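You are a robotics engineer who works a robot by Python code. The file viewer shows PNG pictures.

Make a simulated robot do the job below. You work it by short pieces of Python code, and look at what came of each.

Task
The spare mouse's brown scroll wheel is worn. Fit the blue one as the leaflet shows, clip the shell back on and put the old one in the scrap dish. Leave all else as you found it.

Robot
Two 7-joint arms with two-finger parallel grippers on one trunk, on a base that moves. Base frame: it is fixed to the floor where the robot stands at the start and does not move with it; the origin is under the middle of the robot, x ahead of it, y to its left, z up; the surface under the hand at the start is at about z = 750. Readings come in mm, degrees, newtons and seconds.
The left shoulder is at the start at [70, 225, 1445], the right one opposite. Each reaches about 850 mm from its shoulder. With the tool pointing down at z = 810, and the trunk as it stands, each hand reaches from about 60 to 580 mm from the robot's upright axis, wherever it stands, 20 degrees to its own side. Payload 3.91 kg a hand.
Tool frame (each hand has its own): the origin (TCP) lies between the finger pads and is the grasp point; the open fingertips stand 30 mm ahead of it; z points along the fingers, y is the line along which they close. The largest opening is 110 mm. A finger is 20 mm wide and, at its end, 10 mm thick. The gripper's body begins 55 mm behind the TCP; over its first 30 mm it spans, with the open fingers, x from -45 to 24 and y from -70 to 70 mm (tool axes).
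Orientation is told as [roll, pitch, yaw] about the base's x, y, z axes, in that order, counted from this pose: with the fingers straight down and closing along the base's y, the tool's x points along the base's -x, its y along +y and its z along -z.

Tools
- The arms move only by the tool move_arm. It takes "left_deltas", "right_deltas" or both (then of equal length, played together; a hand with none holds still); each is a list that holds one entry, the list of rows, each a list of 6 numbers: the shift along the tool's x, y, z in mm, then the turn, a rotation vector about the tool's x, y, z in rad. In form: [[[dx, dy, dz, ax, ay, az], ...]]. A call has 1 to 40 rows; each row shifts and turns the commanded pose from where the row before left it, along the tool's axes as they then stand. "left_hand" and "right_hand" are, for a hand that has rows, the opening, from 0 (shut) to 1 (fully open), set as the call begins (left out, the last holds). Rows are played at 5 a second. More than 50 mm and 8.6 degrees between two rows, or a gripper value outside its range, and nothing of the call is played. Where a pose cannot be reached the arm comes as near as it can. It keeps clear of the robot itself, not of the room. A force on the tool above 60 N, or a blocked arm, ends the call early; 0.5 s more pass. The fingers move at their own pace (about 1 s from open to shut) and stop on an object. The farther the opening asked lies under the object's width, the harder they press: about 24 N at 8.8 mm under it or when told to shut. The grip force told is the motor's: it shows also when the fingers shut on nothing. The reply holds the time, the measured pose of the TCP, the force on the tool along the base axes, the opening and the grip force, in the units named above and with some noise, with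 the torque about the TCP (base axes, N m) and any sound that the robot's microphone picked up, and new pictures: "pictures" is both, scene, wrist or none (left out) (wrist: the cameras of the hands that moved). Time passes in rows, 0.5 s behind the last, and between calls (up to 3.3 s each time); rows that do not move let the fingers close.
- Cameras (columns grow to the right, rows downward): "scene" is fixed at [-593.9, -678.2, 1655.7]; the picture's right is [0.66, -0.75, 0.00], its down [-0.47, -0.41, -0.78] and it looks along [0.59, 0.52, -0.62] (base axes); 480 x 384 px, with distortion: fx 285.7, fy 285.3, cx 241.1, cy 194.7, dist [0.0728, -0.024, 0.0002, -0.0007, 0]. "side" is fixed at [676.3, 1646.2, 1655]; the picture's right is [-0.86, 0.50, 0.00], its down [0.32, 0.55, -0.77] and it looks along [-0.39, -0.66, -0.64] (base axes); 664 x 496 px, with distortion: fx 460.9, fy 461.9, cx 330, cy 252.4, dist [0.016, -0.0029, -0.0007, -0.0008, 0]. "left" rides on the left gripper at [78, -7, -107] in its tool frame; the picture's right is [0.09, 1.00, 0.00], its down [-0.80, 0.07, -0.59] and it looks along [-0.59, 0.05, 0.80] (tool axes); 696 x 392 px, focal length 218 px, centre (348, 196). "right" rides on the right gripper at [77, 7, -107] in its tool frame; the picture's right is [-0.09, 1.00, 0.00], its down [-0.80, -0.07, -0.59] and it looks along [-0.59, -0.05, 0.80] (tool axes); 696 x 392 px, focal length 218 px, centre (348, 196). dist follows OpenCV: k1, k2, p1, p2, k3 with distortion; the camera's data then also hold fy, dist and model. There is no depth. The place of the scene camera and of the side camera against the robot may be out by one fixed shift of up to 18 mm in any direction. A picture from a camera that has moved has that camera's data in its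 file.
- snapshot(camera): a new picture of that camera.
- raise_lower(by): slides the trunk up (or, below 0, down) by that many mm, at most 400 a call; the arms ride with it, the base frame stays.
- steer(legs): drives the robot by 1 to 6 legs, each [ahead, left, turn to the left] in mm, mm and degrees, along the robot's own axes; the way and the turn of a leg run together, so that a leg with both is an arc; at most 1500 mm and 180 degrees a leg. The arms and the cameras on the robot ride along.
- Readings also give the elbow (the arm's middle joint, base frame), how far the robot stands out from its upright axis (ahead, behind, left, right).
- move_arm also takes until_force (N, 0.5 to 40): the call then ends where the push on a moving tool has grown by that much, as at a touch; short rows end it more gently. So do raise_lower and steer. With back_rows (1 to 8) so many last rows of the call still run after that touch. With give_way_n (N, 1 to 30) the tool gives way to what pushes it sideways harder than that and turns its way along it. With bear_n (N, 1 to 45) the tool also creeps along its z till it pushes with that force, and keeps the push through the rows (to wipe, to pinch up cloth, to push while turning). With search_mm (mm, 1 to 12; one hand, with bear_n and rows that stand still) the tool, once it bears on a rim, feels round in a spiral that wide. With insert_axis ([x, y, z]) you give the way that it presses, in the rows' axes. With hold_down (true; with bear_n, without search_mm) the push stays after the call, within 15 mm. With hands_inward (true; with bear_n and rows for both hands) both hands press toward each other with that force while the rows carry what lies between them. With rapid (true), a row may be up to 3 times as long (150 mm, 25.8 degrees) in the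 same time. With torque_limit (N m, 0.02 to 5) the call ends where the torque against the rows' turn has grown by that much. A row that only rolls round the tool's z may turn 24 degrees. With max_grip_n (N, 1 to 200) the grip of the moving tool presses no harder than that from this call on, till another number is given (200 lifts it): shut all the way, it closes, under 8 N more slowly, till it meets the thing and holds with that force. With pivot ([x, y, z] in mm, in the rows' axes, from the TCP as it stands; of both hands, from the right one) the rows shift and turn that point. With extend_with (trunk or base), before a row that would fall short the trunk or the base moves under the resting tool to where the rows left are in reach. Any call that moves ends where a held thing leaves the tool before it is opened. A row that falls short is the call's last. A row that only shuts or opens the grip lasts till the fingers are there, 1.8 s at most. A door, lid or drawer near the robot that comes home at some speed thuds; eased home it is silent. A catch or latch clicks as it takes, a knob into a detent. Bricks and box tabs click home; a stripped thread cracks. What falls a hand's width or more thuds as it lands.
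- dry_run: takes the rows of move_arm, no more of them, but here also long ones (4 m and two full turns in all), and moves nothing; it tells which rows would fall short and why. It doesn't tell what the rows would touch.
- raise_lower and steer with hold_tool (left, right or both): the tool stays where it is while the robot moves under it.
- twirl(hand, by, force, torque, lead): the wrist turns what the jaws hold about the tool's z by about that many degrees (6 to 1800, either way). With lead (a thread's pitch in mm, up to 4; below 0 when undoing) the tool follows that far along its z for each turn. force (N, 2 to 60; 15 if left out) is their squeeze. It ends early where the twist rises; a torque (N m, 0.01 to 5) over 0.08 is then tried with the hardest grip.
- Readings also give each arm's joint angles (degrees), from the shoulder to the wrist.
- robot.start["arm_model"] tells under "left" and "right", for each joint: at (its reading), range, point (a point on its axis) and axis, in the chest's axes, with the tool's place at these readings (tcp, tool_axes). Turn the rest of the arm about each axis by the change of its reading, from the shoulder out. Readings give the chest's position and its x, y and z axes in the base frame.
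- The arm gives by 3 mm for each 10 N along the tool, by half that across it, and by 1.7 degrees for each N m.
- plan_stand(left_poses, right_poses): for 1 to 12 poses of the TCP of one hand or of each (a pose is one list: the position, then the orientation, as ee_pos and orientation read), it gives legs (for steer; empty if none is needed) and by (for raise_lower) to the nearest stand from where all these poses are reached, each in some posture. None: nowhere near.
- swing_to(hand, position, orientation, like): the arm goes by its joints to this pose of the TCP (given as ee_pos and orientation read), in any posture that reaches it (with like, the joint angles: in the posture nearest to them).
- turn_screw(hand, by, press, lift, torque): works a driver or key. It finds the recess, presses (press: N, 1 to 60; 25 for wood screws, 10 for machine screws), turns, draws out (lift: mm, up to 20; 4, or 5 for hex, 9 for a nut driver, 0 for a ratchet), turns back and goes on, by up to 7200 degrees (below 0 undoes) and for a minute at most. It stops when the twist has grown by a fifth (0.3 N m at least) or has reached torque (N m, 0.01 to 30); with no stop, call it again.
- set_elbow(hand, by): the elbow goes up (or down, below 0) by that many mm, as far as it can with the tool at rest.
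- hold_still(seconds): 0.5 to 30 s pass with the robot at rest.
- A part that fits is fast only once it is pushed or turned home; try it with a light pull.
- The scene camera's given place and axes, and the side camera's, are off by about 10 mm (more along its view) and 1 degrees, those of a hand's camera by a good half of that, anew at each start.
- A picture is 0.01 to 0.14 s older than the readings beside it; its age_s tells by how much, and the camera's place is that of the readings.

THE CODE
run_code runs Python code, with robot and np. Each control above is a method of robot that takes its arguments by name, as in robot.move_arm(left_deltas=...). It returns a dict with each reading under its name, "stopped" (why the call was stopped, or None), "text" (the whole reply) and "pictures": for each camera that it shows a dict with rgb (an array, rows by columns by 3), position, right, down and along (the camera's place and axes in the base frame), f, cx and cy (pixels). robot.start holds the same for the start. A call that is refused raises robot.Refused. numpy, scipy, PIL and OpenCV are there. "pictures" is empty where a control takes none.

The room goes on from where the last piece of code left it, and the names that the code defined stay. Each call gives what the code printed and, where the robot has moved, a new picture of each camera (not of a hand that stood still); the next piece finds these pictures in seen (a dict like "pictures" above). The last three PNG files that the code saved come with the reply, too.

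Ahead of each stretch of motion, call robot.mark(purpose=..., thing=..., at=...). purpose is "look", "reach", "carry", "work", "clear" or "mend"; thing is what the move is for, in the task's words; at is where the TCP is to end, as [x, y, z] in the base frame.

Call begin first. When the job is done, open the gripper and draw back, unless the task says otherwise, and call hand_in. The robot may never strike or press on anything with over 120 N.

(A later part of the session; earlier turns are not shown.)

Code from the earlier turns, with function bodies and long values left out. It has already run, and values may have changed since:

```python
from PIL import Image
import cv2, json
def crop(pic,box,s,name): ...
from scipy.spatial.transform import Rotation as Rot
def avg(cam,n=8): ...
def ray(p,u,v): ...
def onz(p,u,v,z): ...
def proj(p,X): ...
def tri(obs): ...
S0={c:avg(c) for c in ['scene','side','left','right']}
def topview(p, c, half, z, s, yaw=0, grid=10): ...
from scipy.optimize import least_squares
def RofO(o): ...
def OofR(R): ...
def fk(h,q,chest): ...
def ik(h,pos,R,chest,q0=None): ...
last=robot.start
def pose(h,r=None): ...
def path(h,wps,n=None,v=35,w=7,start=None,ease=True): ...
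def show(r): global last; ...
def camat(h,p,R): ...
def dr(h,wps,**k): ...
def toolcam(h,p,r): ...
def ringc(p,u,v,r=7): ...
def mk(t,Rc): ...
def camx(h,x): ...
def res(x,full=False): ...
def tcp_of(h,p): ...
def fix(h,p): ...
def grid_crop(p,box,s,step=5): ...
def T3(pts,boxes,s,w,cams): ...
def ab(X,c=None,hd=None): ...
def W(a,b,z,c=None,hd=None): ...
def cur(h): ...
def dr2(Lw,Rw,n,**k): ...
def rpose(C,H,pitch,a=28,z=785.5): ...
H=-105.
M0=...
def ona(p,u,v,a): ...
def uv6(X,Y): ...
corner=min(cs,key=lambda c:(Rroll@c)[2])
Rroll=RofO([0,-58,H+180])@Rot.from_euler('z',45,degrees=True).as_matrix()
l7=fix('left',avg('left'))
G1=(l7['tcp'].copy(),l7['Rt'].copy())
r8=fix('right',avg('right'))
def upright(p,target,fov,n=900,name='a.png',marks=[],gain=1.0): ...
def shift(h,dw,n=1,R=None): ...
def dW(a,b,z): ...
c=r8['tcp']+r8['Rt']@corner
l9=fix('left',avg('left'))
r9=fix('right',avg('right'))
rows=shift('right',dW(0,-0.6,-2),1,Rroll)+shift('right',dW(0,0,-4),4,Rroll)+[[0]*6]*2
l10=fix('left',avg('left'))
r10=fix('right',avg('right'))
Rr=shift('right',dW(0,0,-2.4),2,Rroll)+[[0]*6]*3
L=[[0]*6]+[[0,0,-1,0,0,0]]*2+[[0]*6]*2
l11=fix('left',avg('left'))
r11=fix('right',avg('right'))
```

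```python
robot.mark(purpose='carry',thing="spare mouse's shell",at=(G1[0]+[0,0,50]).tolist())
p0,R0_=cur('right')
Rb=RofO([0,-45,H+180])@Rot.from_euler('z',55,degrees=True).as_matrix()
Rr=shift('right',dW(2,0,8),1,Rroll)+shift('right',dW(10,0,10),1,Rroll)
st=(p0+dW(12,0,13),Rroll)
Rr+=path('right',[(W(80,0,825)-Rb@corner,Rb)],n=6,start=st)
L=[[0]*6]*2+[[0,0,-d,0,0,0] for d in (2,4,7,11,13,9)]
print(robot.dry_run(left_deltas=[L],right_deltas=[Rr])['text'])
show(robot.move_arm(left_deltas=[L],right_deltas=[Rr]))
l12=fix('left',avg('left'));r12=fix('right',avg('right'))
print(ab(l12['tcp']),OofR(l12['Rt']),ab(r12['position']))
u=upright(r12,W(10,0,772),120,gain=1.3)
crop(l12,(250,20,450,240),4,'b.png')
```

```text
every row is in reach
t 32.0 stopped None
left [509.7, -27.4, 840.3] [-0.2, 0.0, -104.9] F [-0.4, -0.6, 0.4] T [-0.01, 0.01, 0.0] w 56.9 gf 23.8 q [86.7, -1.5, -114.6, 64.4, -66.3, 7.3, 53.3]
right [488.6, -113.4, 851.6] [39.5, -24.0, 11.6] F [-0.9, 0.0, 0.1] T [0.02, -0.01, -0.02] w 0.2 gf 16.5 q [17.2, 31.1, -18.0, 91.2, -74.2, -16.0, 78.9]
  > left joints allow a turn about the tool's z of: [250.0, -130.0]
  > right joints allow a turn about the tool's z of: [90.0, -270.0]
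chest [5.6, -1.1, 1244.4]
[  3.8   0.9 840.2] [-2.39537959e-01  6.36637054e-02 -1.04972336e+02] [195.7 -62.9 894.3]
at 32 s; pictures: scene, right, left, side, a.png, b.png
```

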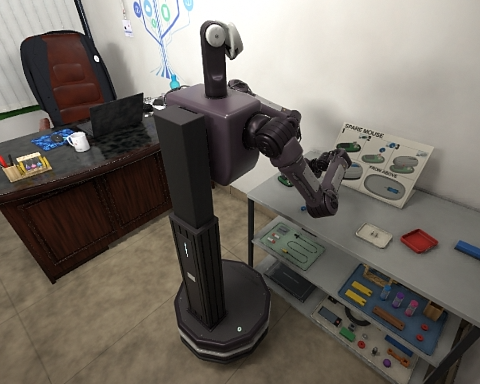

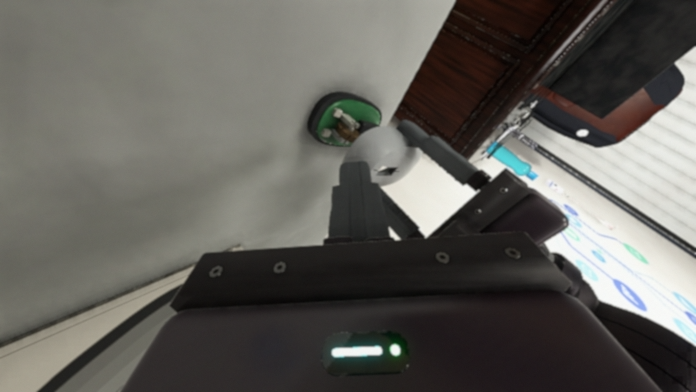

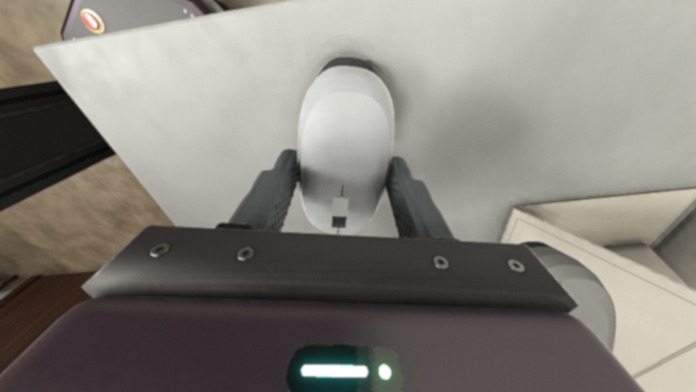

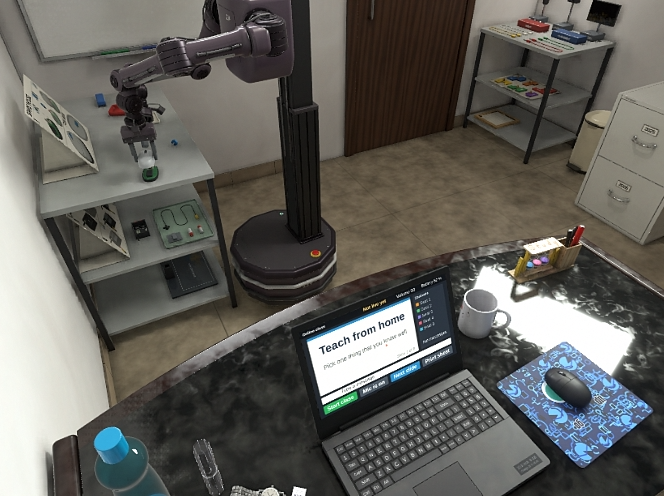

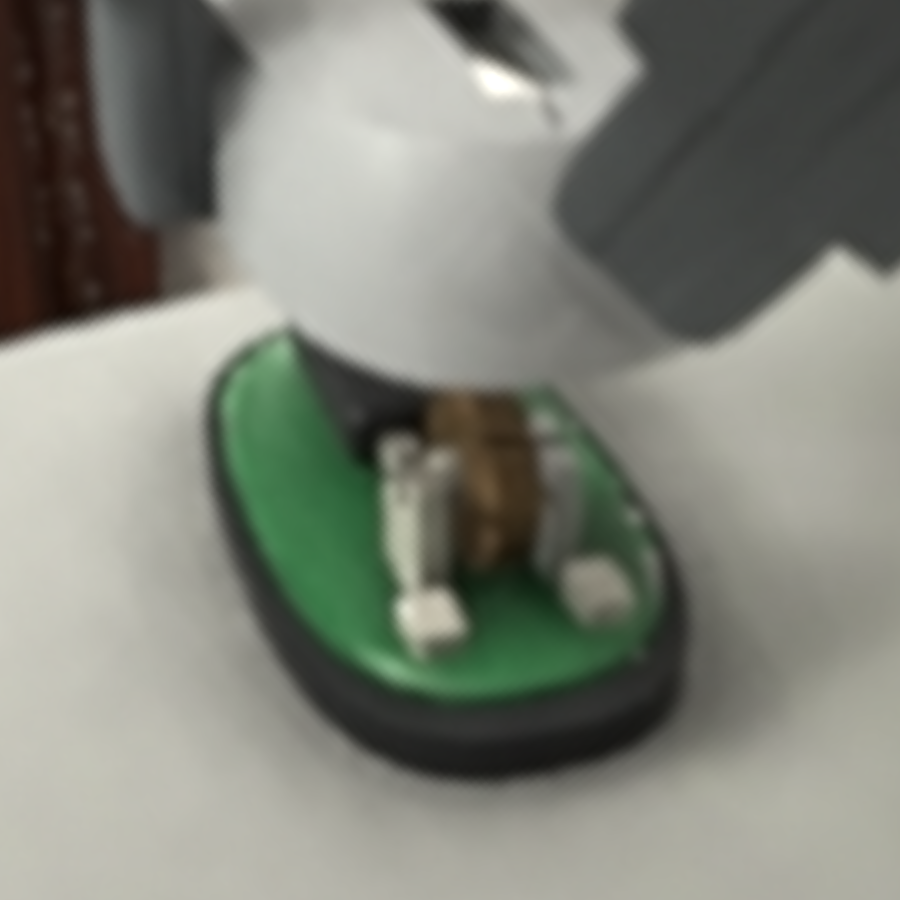

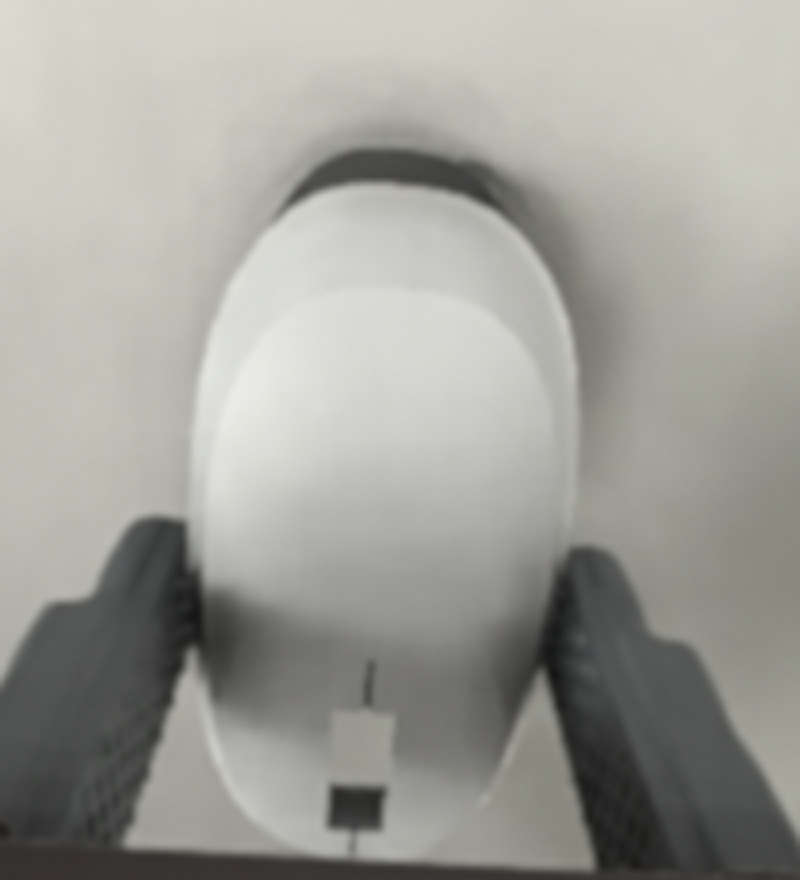

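```python
def dr(h,wps,**k):
    rows=path(h,wps,start=cur(h),**k)
    return len(rows),robot.dry_run(**{h+'_deltas':[rows]})['text'][:260]
for p in [(605,-30),(410,0),(415,-10)]:
    print(p,dr('left',[([p[0],p[1],830],[0,0,H]),([p[0],p[1],786],[0,0,H])]))
for p in [(605,-30),(415,-5)]:
  for pitch in (-55,-45):
    Rh=RofO([0,pitch,H]);ph=W(-10,0,766)-Rh@np.array([10,0,30.])
    print(p,pitch,dr('left',[([p[0],p[1],830],[0,0,H]),([p[0],p[1],786],[0,0,H]),([p[0],p[1],830],[0,0,H]),(ph+dW(-20,0,25),Rh),(ph,Rh)]))
print('blue',dr('left',[([368,-213,840],[0,0,-118]),([368,-213,785],[0,0,-118])]))
Rw=RofO([0,0,H+90])
print(last['left_elbow'])
```

```text
(605, -30) (5, "left hand would fall short: row 3, 5 (row 3: the arm would meet the robot's body; short by 12.0 mm and 0.0 degrees; another posture of the arm reaches the last pose; with extend_with the robot looks for a place from which the rows are in reach)")
(410, 0) (6, 'every row is in reach')
(415, -10) (6, 'every row is in reach')
(605, -30) -55 (18, "left hand would fall short: row 4, 6 (row 4: the arm would meet the robot's body; short by 11.0 mm and 0.0 degrees; another posture of the arm reaches the last pose; with extend_with the robot looks for a place from which the rows are in reach)")
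(605, -30) -45 (16, "left hand would fall short: row 4, 5, 6 (row 4: the arm would meet the robot's body; short by 12.0 mm and 0.0 degrees; another posture of the arm reaches the last pose; with extend_with the robot looks for a place from which the rows are in reach)")
(415, -5) -55 (18, 'every row is in reach')
(415, -5) -45 (16, 'every row is in reach')
blue (11, 'left hand would fall short: row 5, 6, 7, 8, 10, 11 (row 5: the arm would meet the other arm; short by 32.0 mm and 2.0 degrees; no clear posture reaches the last pose from here; it does with the base 0.0 mm ahead and -100.0 to the left; it does with the tool tu')
[369.4, 202.8, 1218.3]
at 32 s; pictures: scene, side
```

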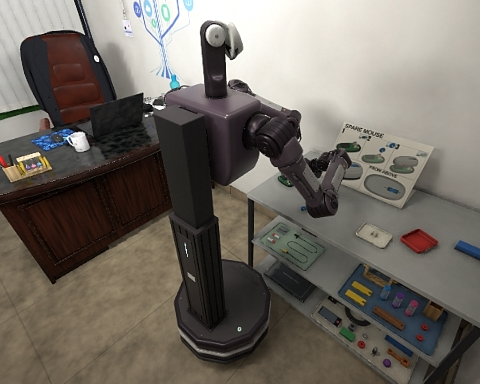

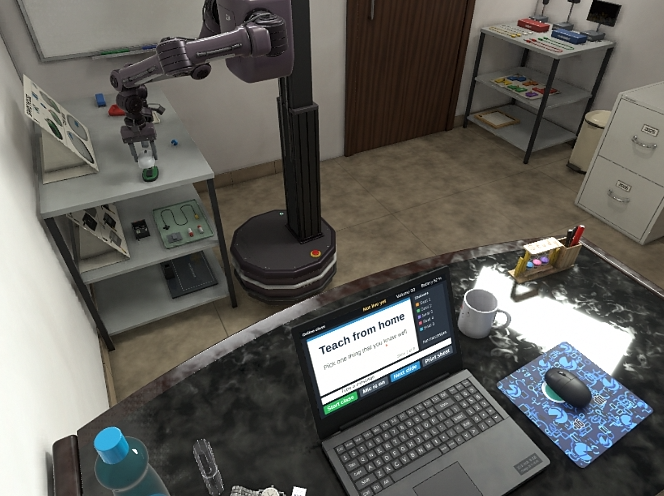

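```python
SH=np.array([410.,-5])
robot.mark(purpose='carry',thing="spare mouse's shell",at=[410,-5,785.6])
st=(np.array([509.6,-27.3,840.3]),l12['Rt'])
L=path('left',[([440,-11.6,832],G1[1]),([412,-5.4,812],G1[1]),([410,-5,791],G1[1])],n=8,start=st)
show(robot.move_arm(left_deltas=[L]))
show(robot.move_arm(left_deltas=[[[0,0,1.5,0,0,0]]*5],until_force=2.0))
l13=fix('left',avg('left'));r13=fix('right',avg('right'))
print(l13['tcp'],OofR(l13['Rt']))
u=upright(r13,W(5,0,765),110,gain=1.3)
```

```text
t 34.1 stopped None
left [411.3, -3.9, 792.7] [0.1, -0.2, -104.9] F [0.1, 0.9, 0.1] T [0.01, 0.02, 0.0] w 56.9 gf 23.8 q [81.8, 7.4, -116.6, 86.7, -61.6, -6.8, 64.7]
right [488.6, -113.2, 851.7] [39.5, -24.0, 11.5] F [0.6, -0.1, 0.1] T [0.01, -0.01, 0.01] w 0.2 gf 16.8 q [17.3, 31.4, -18.4, 91.0, -73.8, -15.6, 78.9]
  > left joints allow a turn about the tool's z of: [260.0, -120.0]
chest [5.7, -0.3, 1244.2]
t 35.4 stopped None
left [411.3, -5.5, 782.9] [0.0, -0.3, -104.8] F [-0.6, -0.2, -1.2] T [0.01, 0.0, 0.03] w 56.9 gf 23.8 q [80.8, 6.9, -117.1, 85.4, -61.0, -7.1, 64.0]
right [488.6, -113.3, 851.6] [39.6, -24.0, 11.5] F [-0.6, -0.8, -0.2] T [0.0, 0.02, -0.03] w 0.2 gf 16.5 q [17.3, 31.4, -18.4, 91.0, -73.8, -15.6, 78.9]
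  > left joints allow a turn about the tool's z of: [250.0, -120.0]
chest [5.7, -0.3, 1244.2]
[411.28116586  -6.01219217 782.6456537 ] [ 1.36592172e-01 -9.37044303e-02 -1.04911225e+02]
at 35 s; pictures: scene, left, side, a.png
```

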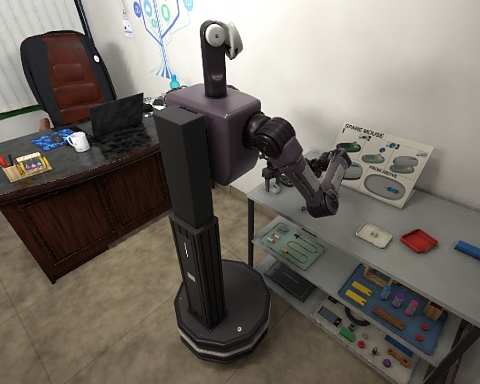

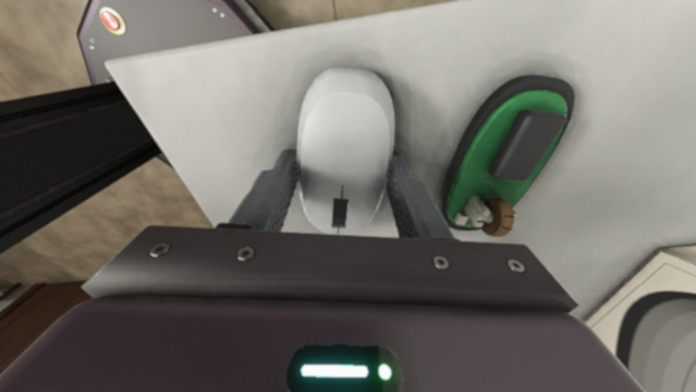

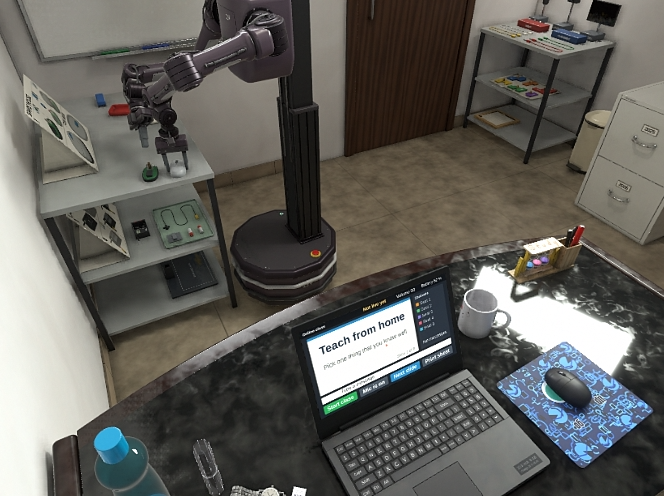

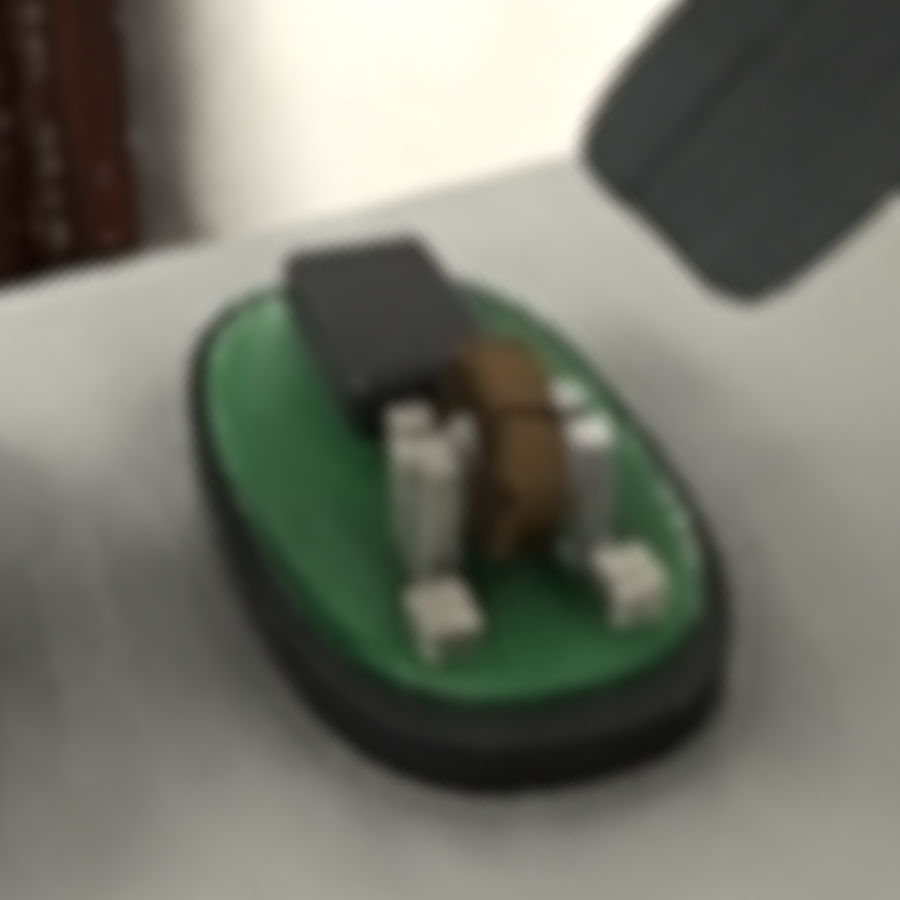

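```python
Image.fromarray(np.hstack([grid_crop(p,(290,55,400,245),4) for p in (l7,l12,l13)])).save('b.png')
crop(l13,(435,65,585,245),6,'c.png')
Image.fromarray(np.hstack([topview(l13,M0,60,758,5.5,yaw=H),topview(r13,M0,60,758,5.5,yaw=H)])).save('a.png')
```

```text
at 35 s; pictures: b.png, c.png, a.png
```

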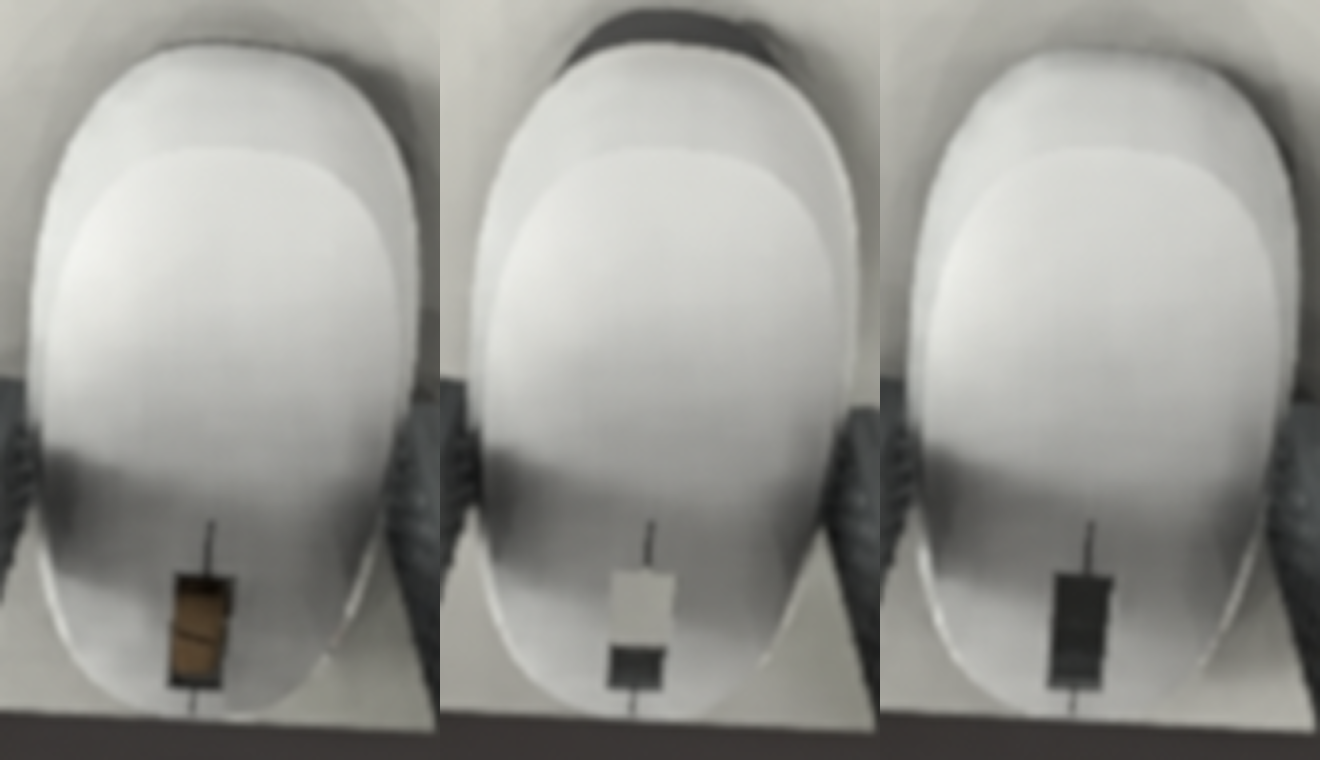

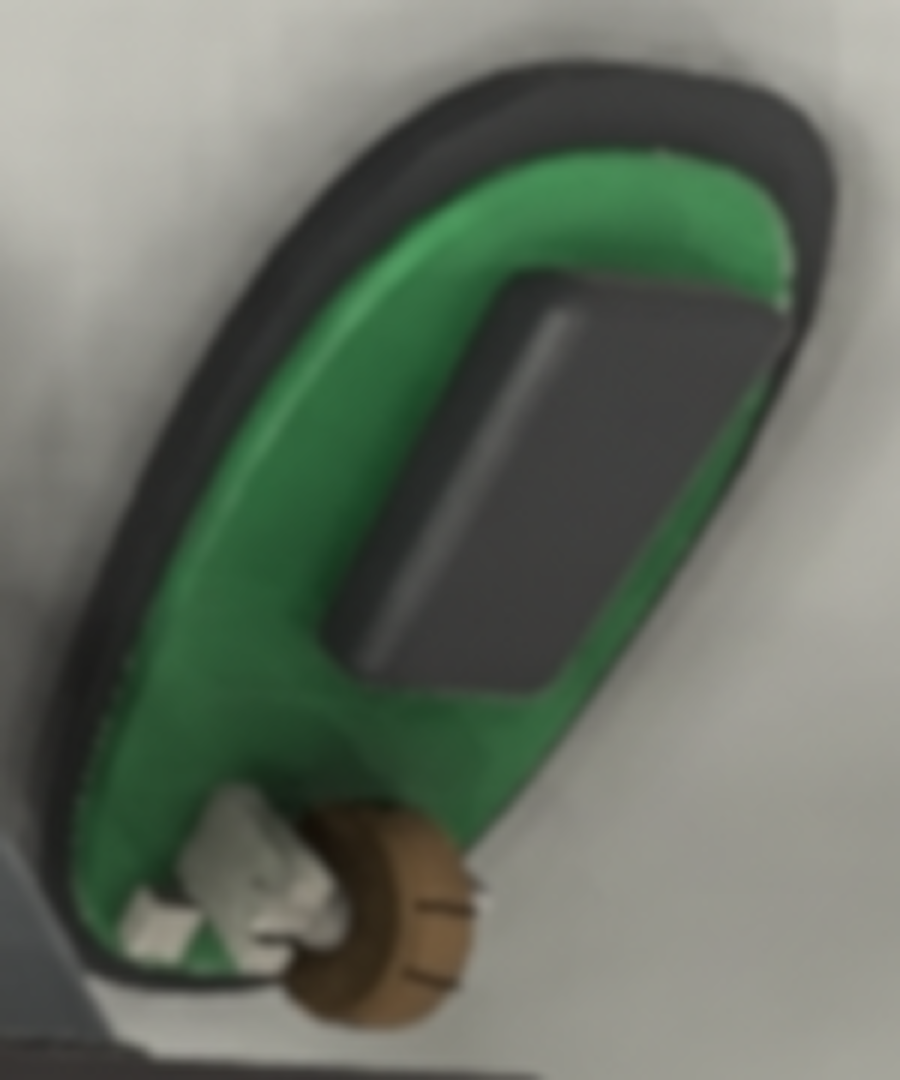

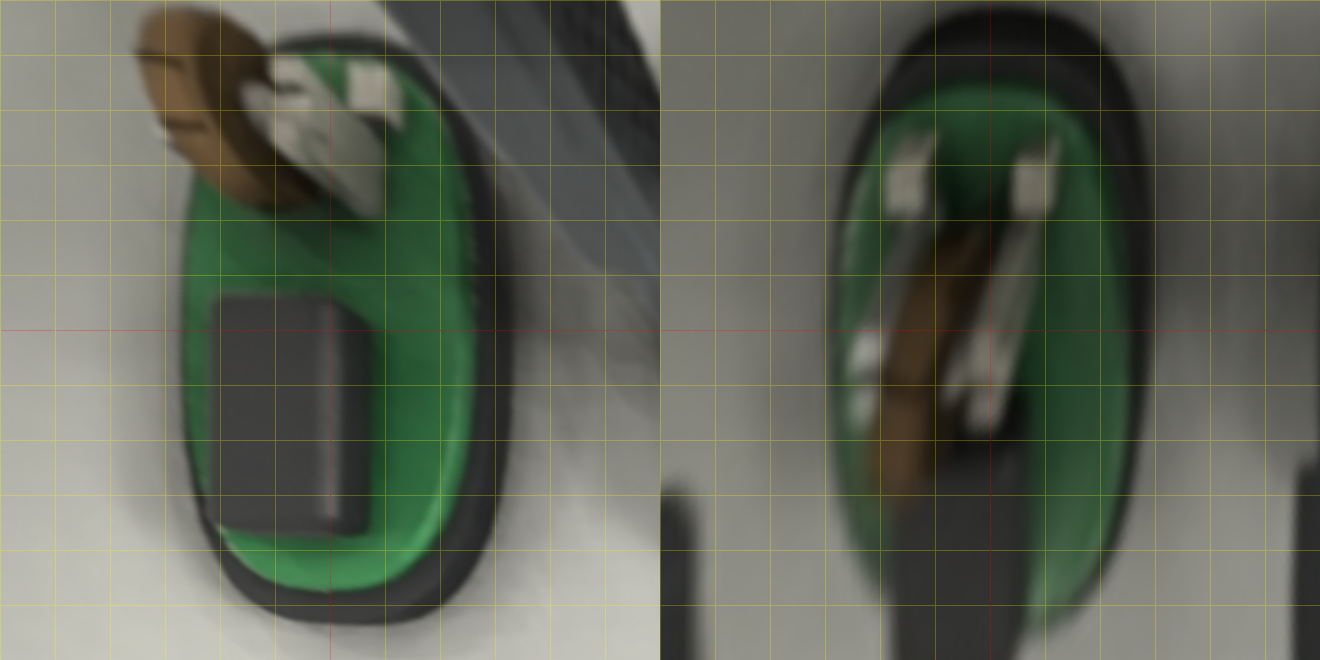

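```python
robot.mark(purpose='clear',thing="spare mouse's shell",at=[411,-5.5,830])
show(robot.move_arm(left_deltas=[[[0]*6]*2],left_hand=0.66))
l14=fix('left',avg('left'))
Image.fromarray(np.hstack([grid_crop(p,(290,55,400,245),4) for p in (l7,l13,l14)])).save('b.png')
SHpose=(np.array([411.3,-5.4,783.3]),l13['Rt'].copy())
Rh=RofO([0,-55,H]);tipL=np.array([10,0,30.])
ph=W(-7,0.8,774)-Rh@tipL
Rw=RofO([0,0,H+90])
L1=[[0,0,-d,0,0,0] for d in (8,16,18)]
st=(SHpose[0]+[0,0,42],SHpose[1])
L2=path('left',[(ph+dW(-25,-25,38),RofO([0,-40,H])),(ph+dW(-4,0,8),Rh),(ph,Rh)],n=12,start=st)
pw=W(26,0,838)
R2=[[0]*6]*3+path('right',[(W(70,0,858),RofO([15,-10,H+100])),(pw,Rw)],n=9,start=cur('right'))
print(np.degrees(np.linalg.norm(np.array(L2)[:,3:],axis=1)).round(1),np.degrees(np.linalg.norm(np.array(R2)[:,3:],axis=1)).round(1))
print(robot.dry_run(left_deltas=[L1+L2+shift('left',[0,0,-9],1,Rh)],right_deltas=[[[0]*6]*3+R2+[[0,0,40,0,0,0]]])['text'])
```

```text
t 36.4 stopped None
left [410.2, -6.5, 784.1] [0.0, -0.2, -104.8] F [-0.8, 0.4, 0.1] T [0.01, 0.03, 0.02] w 72.0 gf 0.1 q [80.8, 6.7, -117.0, 85.3, -61.1, -7.0, 64.1]
right [488.6, -113.3, 851.6] [39.6, -24.0, 11.5] F [-0.3, 0.2, -0.2] T [-0.04, 0.02, 0.05] w 0.2 gf 16.4 q [17.3, 31.4, -18.4, 91.0, -73.8, -15.6, 78.9]
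  > left joints allow a turn about the tool's z of: [250.0, -120.0]
chest [5.6, -0.3, 1244.2]
[3.1 4.  4.7 5.2 5.6 5.8 5.8 5.6 5.2 4.7 4.  1.3] [0.  0.  0.  4.4 5.9 6.9 7.6 7.8 7.5 6.9 5.9 4.4]
every row is in reach
at 36 s; pictures: scene, left, side, b.png
```

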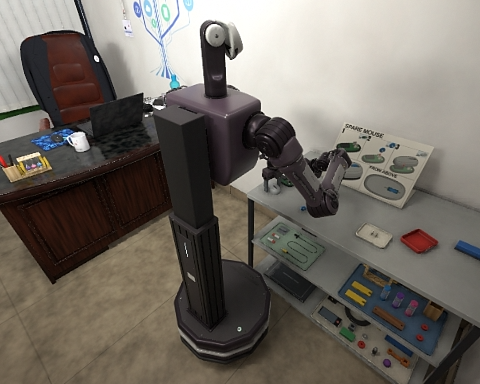

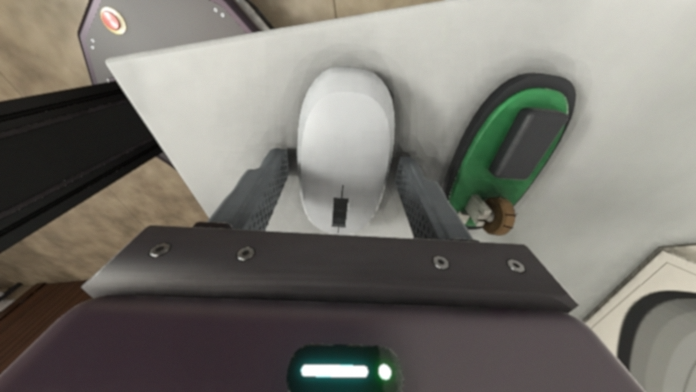

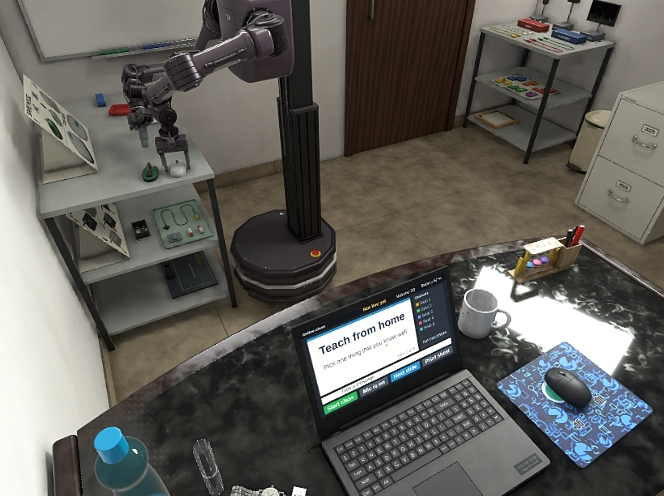

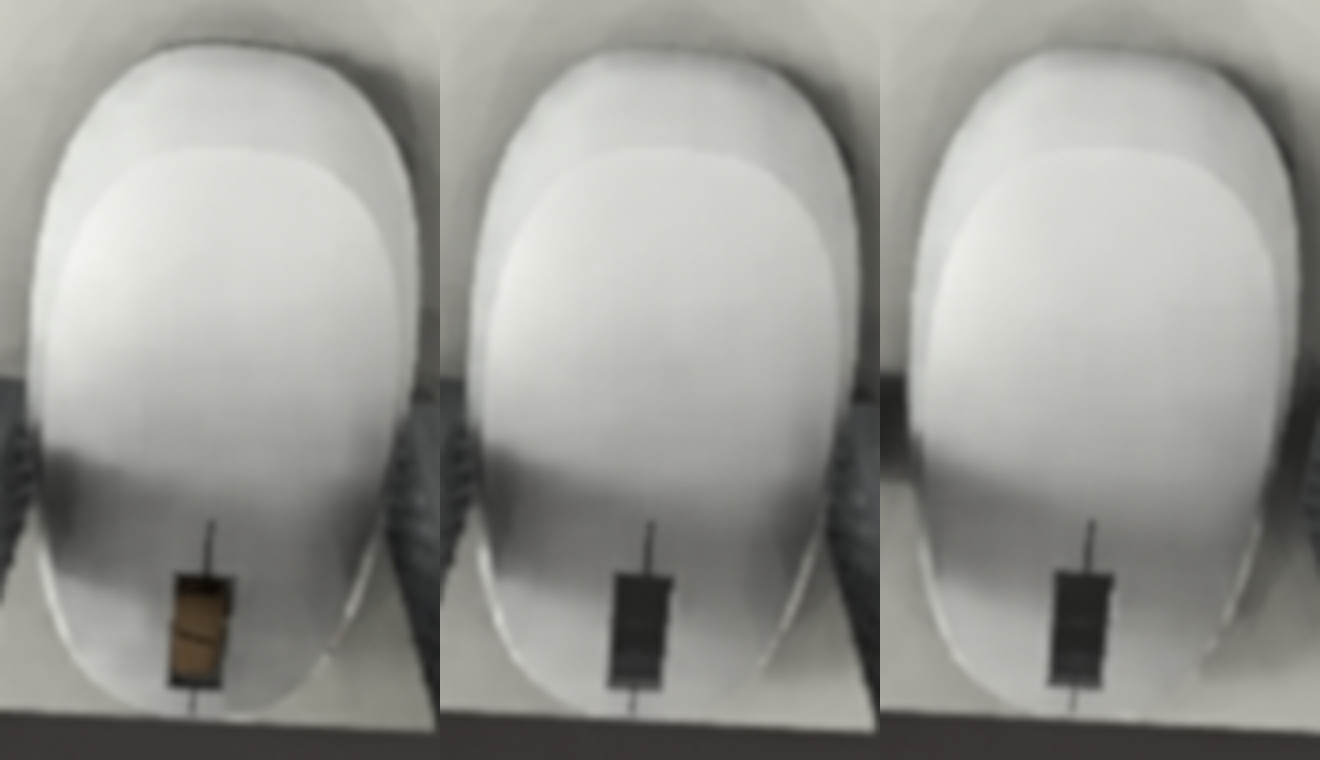

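```python
r14=fix('right',avg('right'))
Image.fromarray(np.hstack([grid_crop(p,(400,55,590,245),3) for p in (l13,l14)])).save('b.png')
Image.fromarray(np.hstack([grid_crop(p,(295,80,395,160),6) for p in (r13,r14)])).save('a.png')
```

```text
at 36 s; pictures: b.png, a.png
```

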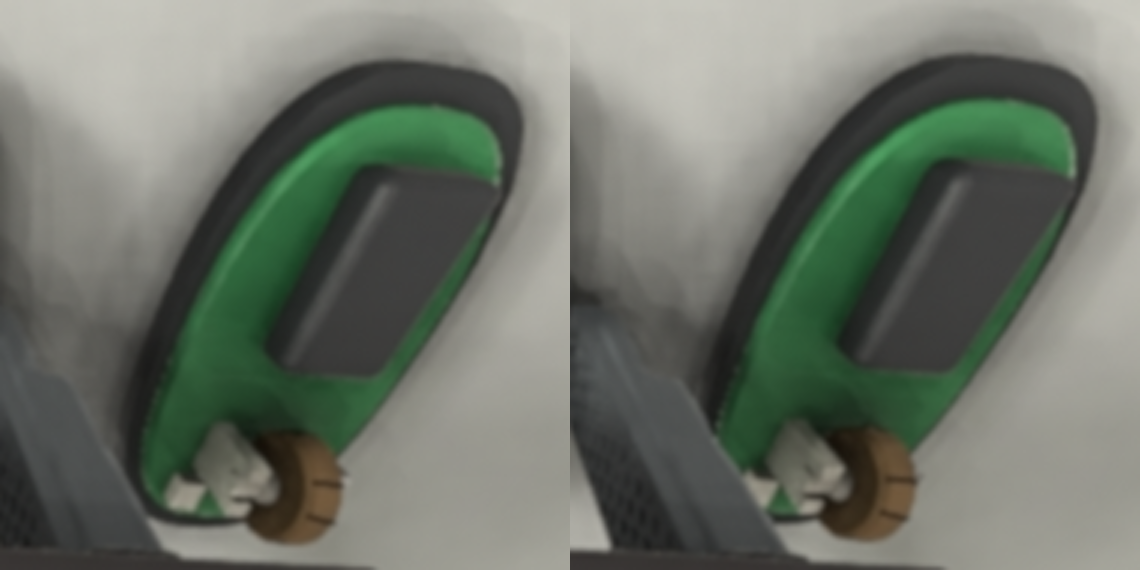

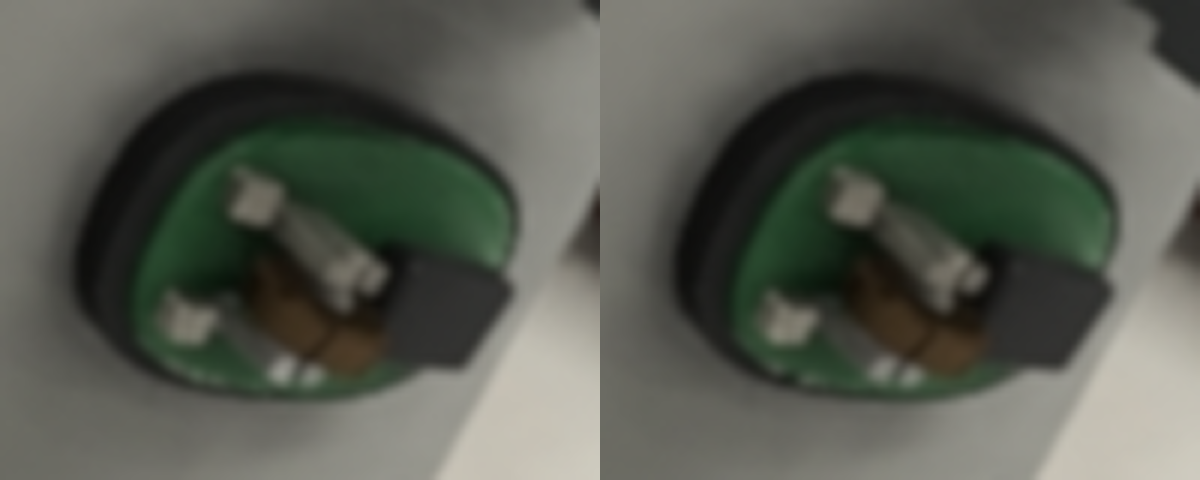

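```python
print(l14['tcp'])
SHpose=(np.array([410.4,-6.4,783.8]),l14['Rt'].copy())
show(robot.move_arm(left_deltas=[L1]))
robot.mark(purpose='reach',thing='mouse base and old brown wheel',at=pw.tolist())
st=(SHpose[0]+[0,0,42],SHpose[1])
L2=path('left',[(ph+dW(-25,-25,38),RofO([0,-40,H])),(ph+dW(-4,0,8),Rh),(ph,Rh)],n=12,start=st)
show(robot.move_arm(left_deltas=[L2],right_deltas=[R2],left_hand=0.0,right_hand=0.36))
l15=fix('left',avg('left'));r15=fix('right',avg('right'))
print(ab(l15['tcp']+l15['Rt']@tipL),ab(r15['tcp']),OofR(r15['Rt']))
crop(r15,(270,70,430,230),6,'a.png')
u=upright(l15,W(0,0,770),90,gain=1.3,name='b.png')
```

```text
[411.38535291  -7.26407456 783.94637997]
t 37.4 stopped None
left [409.6, -5.1, 825.9] [0.1, -0.3, -104.8] F [0.4, 0.7, 0.3] T [-0.01, -0.03, 0.0] w 72.0 gf 0.0 q [84.9, 9.3, -113.4, 91.3, -65.6, -5.7, 67.1]
right [488.5, -113.3, 851.6] [39.6, -24.0, 11.5] F [-0.4, 0.3, 0.3] T [-0.03, 0.01, -0.02] w 0.2 gf 16.5 q [17.3, 31.4, -18.4, 91.0, -73.8, -15.6, 78.8]
  > left joints allow a turn about the tool's z of: [260.0, -110.0]
chest [5.5, -0.2, 1244.2]
t 40.9 stopped None
left [517.4, 0.3, 799.1] [-0.3, -55.1, -104.9] F [0.2, 0.0, -0.8] T [0.02, -0.02, 0.01] w 0.1 gf 18.0 q [67.1, 21.0, -105.4, 56.0, -33.5, 45.0, 31.1]
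right [504.2, -49.9, 839.5] [-0.3, 0.2, -15.0] F [-0.2, -0.6, 0.3] T [-0.04, 0.0, -0.01] w 40.1 gf 0.2 q [67.7, 15.8, -82.1, 71.3, -84.3, -20.8, 158.0]
  > left joints allow a turn about the tool's z of: [250.0, -190.0]
  > right joints allow a turn about the tool's z of: [10.0, -360.0]
chest [5.9, 0.1, 1244.7]
[ -6.1   1.3 775.7] [ 26.2   1.2 839. ] [ -0.20029899   0.33973783 -15.00741697]
at 41 s; pictures: scene, right, left, side, a.png, b.png
```

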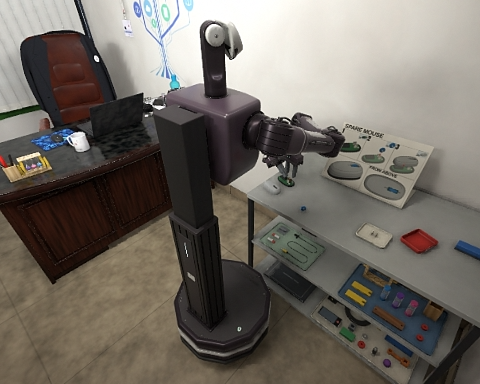

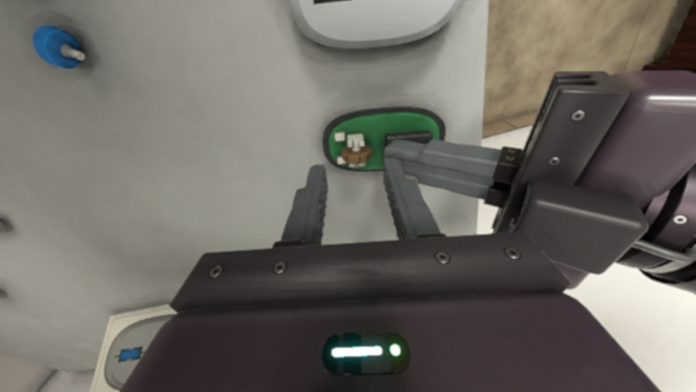

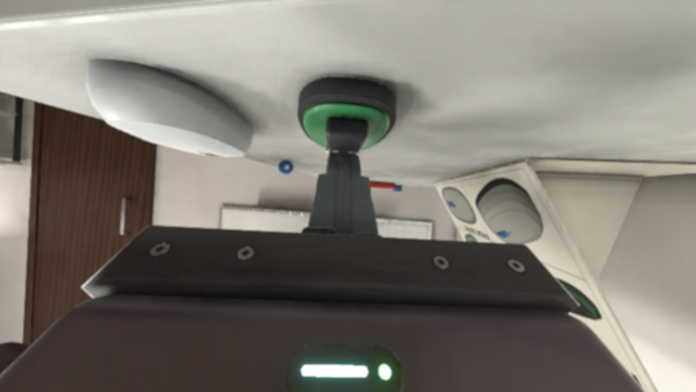

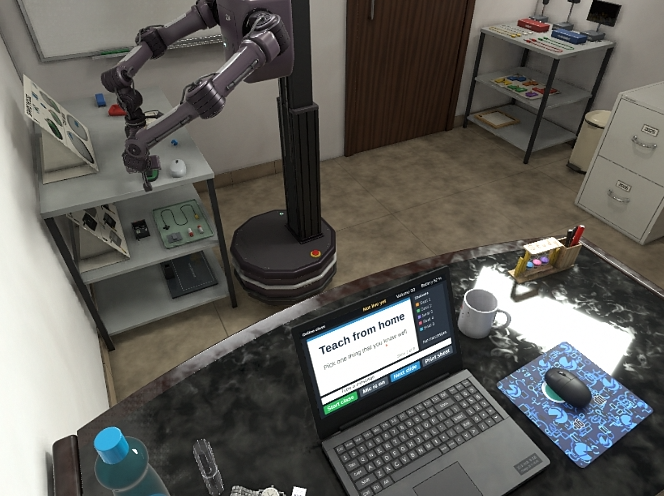

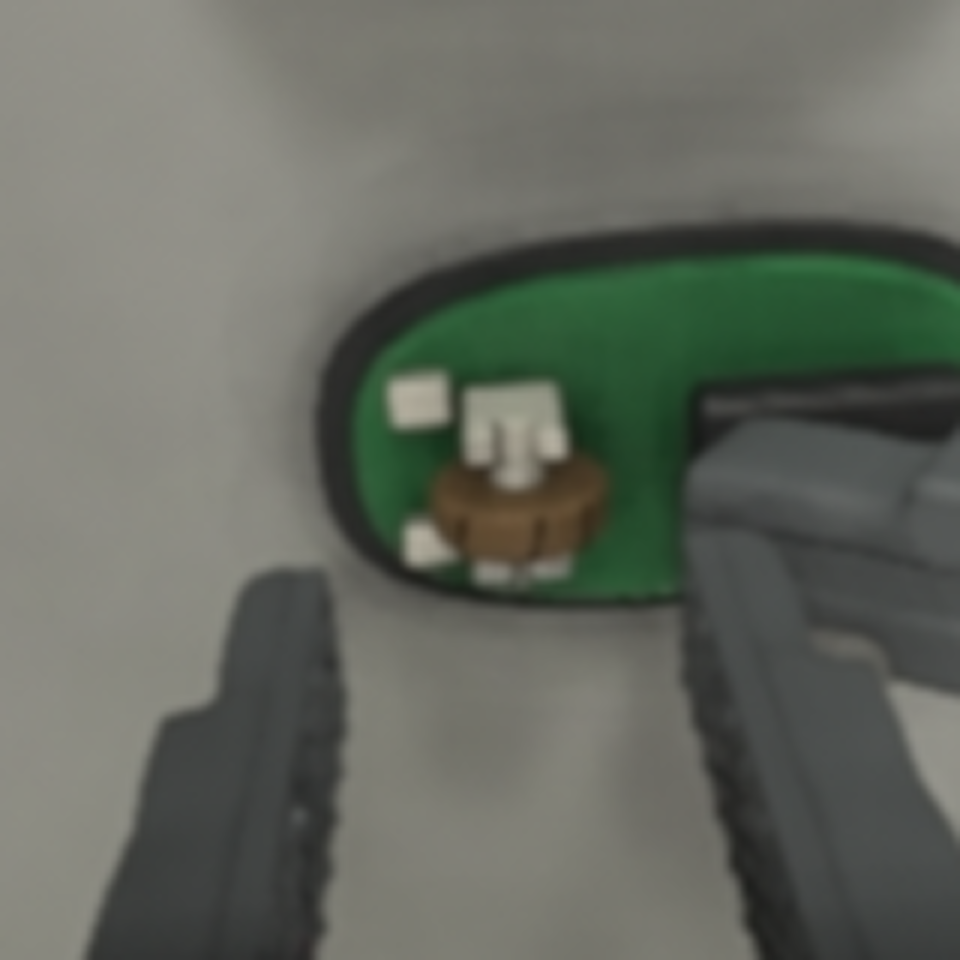

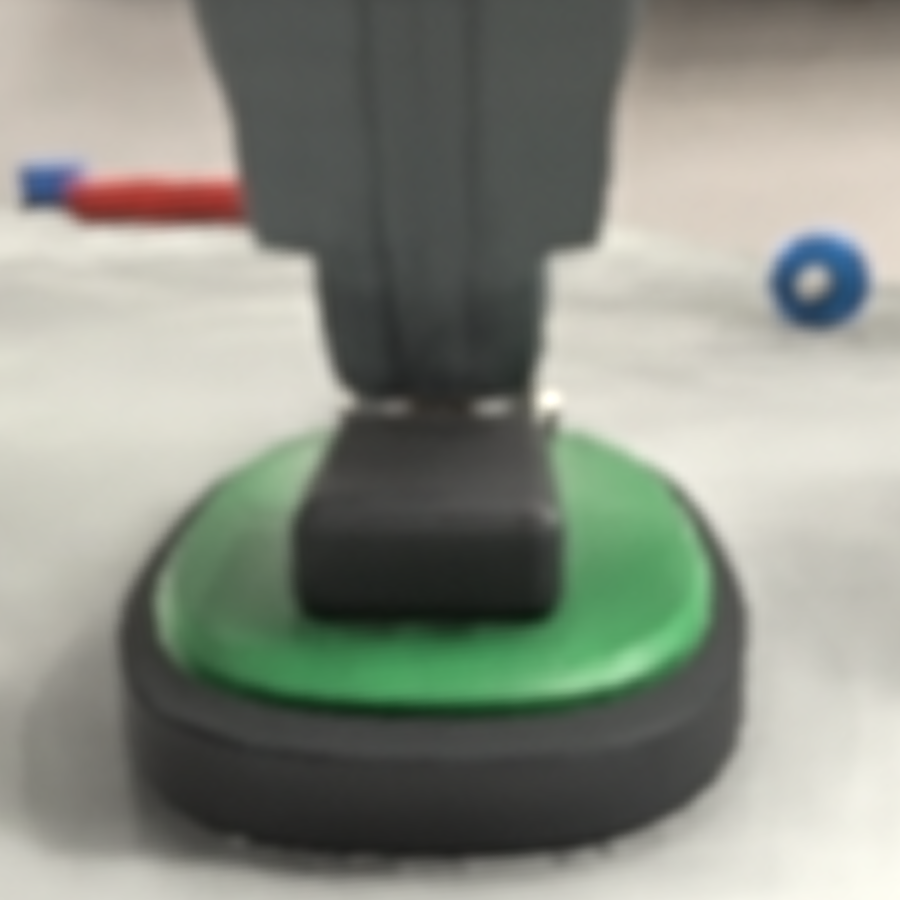

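```python
def cyl_pts(c,hd,r,w,tilt=0,n=48):
    t=np.radians(hd);ax=np.array([np.cos(t)*np.cos(tilt),np.sin(t)*np.cos(tilt),np.sin(tilt)])
    e1=np.cross([0,0,1.],ax);e1/=np.linalg.norm(e1);e2=np.cross(ax,e1)
    th=np.linspace(0,2*np.pi,n,endpoint=False);ring=np.cos(th)[:,None]*e1*r+np.sin(th)[:,None]*e2*r
    return np.vstack([c+ring+ax*w/2,c+ring-ax*w/2])
def support(uv,k=24):
    th=np.linspace(0,2*np.pi,k,endpoint=False);D=np.stack([np.cos(th),np.sin(th)],1)
    return (uv@D.T).max(0)
def blob(p,u,v,rad,kind,s=6,frac=.5):
    x0,y0=max(int(u-rad),0),max(int(v-rad),0)
    c=cv2.resize(p['f32'][y0:y0+2*rad,x0:x0+2*rad],None,fx=s,fy=s,interpolation=cv2.INTER_CUBIC)
    g=(c[...,2]-c[...,0]) if kind=='blue' else (c[...,0]-(c[...,1]+c[...,2])/2)
    bg=0 if kind=='brown' else np.median(g)
    m=(g>bg+frac*(np.percentile(g[g>bg+.3*(g.max()-bg)],50)-bg)).astype(np.uint8)
    n,lab,st,_=cv2.connectedComponentsWithStats(m);m=(lab==1+np.argmax(st[1:,4])).astype(np.uint8)
    h=cv2.convexHull(cv2.findNonZero(m))[:,0]
    return (h+.5)/s+[x0,y0]
def overlay(p,ptsl,u,v,rad,s=10,gain=1.2,hull=True):
    x0,y0=max(int(u-rad),0),max(int(v-rad),0)
    c=np.clip(cv2.resize(p['f32'][y0:y0+2*rad,x0:x0+2*rad],None,fx=s,fy=s,interpolation=cv2.INTER_CUBIC)*gain,0,255).astype(np.uint8)
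    for pts in ptsl:
        uv=((proj(p,pts)-[x0,y0])*s).astype(np.int32)
        cv2.polylines(c,[cv2.convexHull(uv) if hull else uv],True,(255,0,0),1)
    return c
def fitwheel(views,kind,c0,hd0,free,r0=11.5,w0=7.,rad=24):
    obs=[]
    for p in views:
        u,v=proj(p,c0)[0];obs.append(support(blob(p,u,v,rad,kind)))
    x0=np.r_[c0,hd0,r0,w0,0];sig=np.array(free,float)
    def f(x):
        r=[(support(proj(p,cyl_pts(x[:3],x[3],x[4],x[5],np.radians(x[6]))))-o)/.5 for p,o in zip(views,obs)]
        return np.r_[np.concatenate(r),(x-x0)/sig]
    s=least_squares(f,x0,loss='soft_l1');return s.x,np.round([np.std(s.fun[24*i:24*i+24])*.5 for i in range(len(views))],2)
V=[r13,r15,l13]
x,e=fitwheel(V,'brown',W(26,0,774),H+90,[10,10,10,3,2,2,.1]);print(ab(x[:3]),x[3:].round(1),e)
Image.fromarray(np.hstack([overlay(p,[cyl_pts(x[:3],*x[3:6])],*proj(p,x[:3])[0],22,s=9) for p in V])).save('a.png')
r0=fix('right',S0['right'])
V=[r0,r15,l15]
xb,e=fitwheel(V[:2],'blue',np.array([370,-219,761.5]),62,[20,20,10,20,2,2,5],rad=34);print(xb.round(1),e)
Image.fromarray(np.hstack([overlay(p,[cyl_pts(xb[:3],*xb[3:6],np.radians(xb[6]))],*proj(p,xb[:3])[0],34,s=6) for p in V])).save('b.png')
```

```text
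[ 2.440e+01 -2.000e-01  7.774e+02] [-11.3  11.7   5.5   0. ] [0.68 1.54 1.53]
[ 365.9 -217.7  760.9   46.9   11.9    6.7   -5.4] [0.65 0.43]
at 41 s; pictures: a.png, b.png
```

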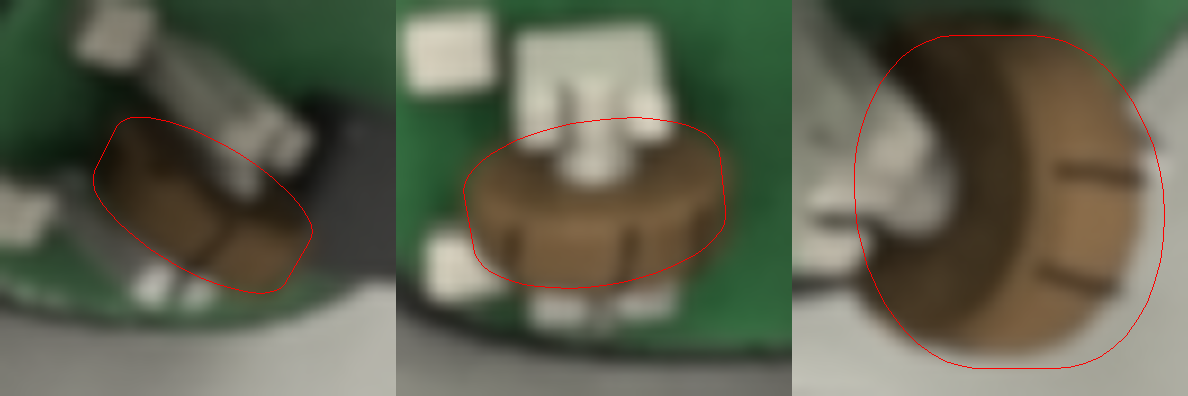

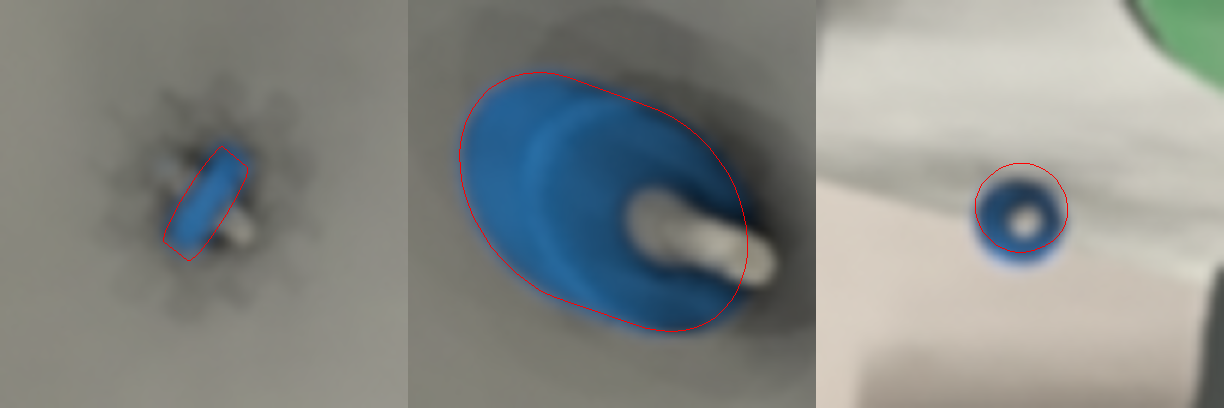

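```python
robot.mark(purpose='reach',thing='mouse base and old brown wheel',at=W(24.5,0,799).tolist())
L=shift('left',dW(-12,-0.8,-1),2,Rh)+shift('left',dW(-2,0,-4),2,Rh)+shift('left',dW(0,0,-3),2,Rh)+[[0]*6]*2
Rr=path('right',[(W(24.6,0,815),Rw)],n=6,start=(W(26.1,1,839.2),r15['Rt']))+[[0]*6]*2
show(robot.move_arm(left_deltas=[L],right_deltas=[Rr],right_hand=0.3))
l16=fix('left',avg('left'));r16=fix('right',avg('right'))
print(ab(l16['tcp']+l16['Rt']@tipL),ab(r16['tcp']),OofR(r16['Rt']))
crop(r16,(290,90,420,220),8,'a.png')
u=upright(l16,W(0,0,770),90,gain=1.3,name='b.png')
```

```text
t 43.2 stopped None
left [523.6, 13.1, 797.6] [0.3, -55.8, -105.3] F [0.2, 0.2, 11.4] T [-0.17, 0.07, 0.02] w 0.1 gf 18.6 q [66.9, 20.9, -106.3, 53.3, -33.1, 48.0, 29.7]
right [502.6, -48.6, 815.6] [0.3, 0.1, -15.0] F [0.5, -0.2, 0.5] T [0.02, 0.0, -0.04] w 33.0 gf 0.0 q [70.1, 15.2, -91.1, 70.0, -76.9, -15.9, 158.2]
  > left joints allow a turn about the tool's z of: [250.0, -200.0]
  > right joints allow a turn about the tool's z of: [20.0, -360.0]
chest [4.9, 0.3, 1245.5]
[-20.6   2.4 773.2] [ 2.550e+01 -4.000e-01  8.151e+02] [  0.16636525   0.05281004 -14.96110414]
at 43 s; pictures: scene, right, left, side, a.png, b.png
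```

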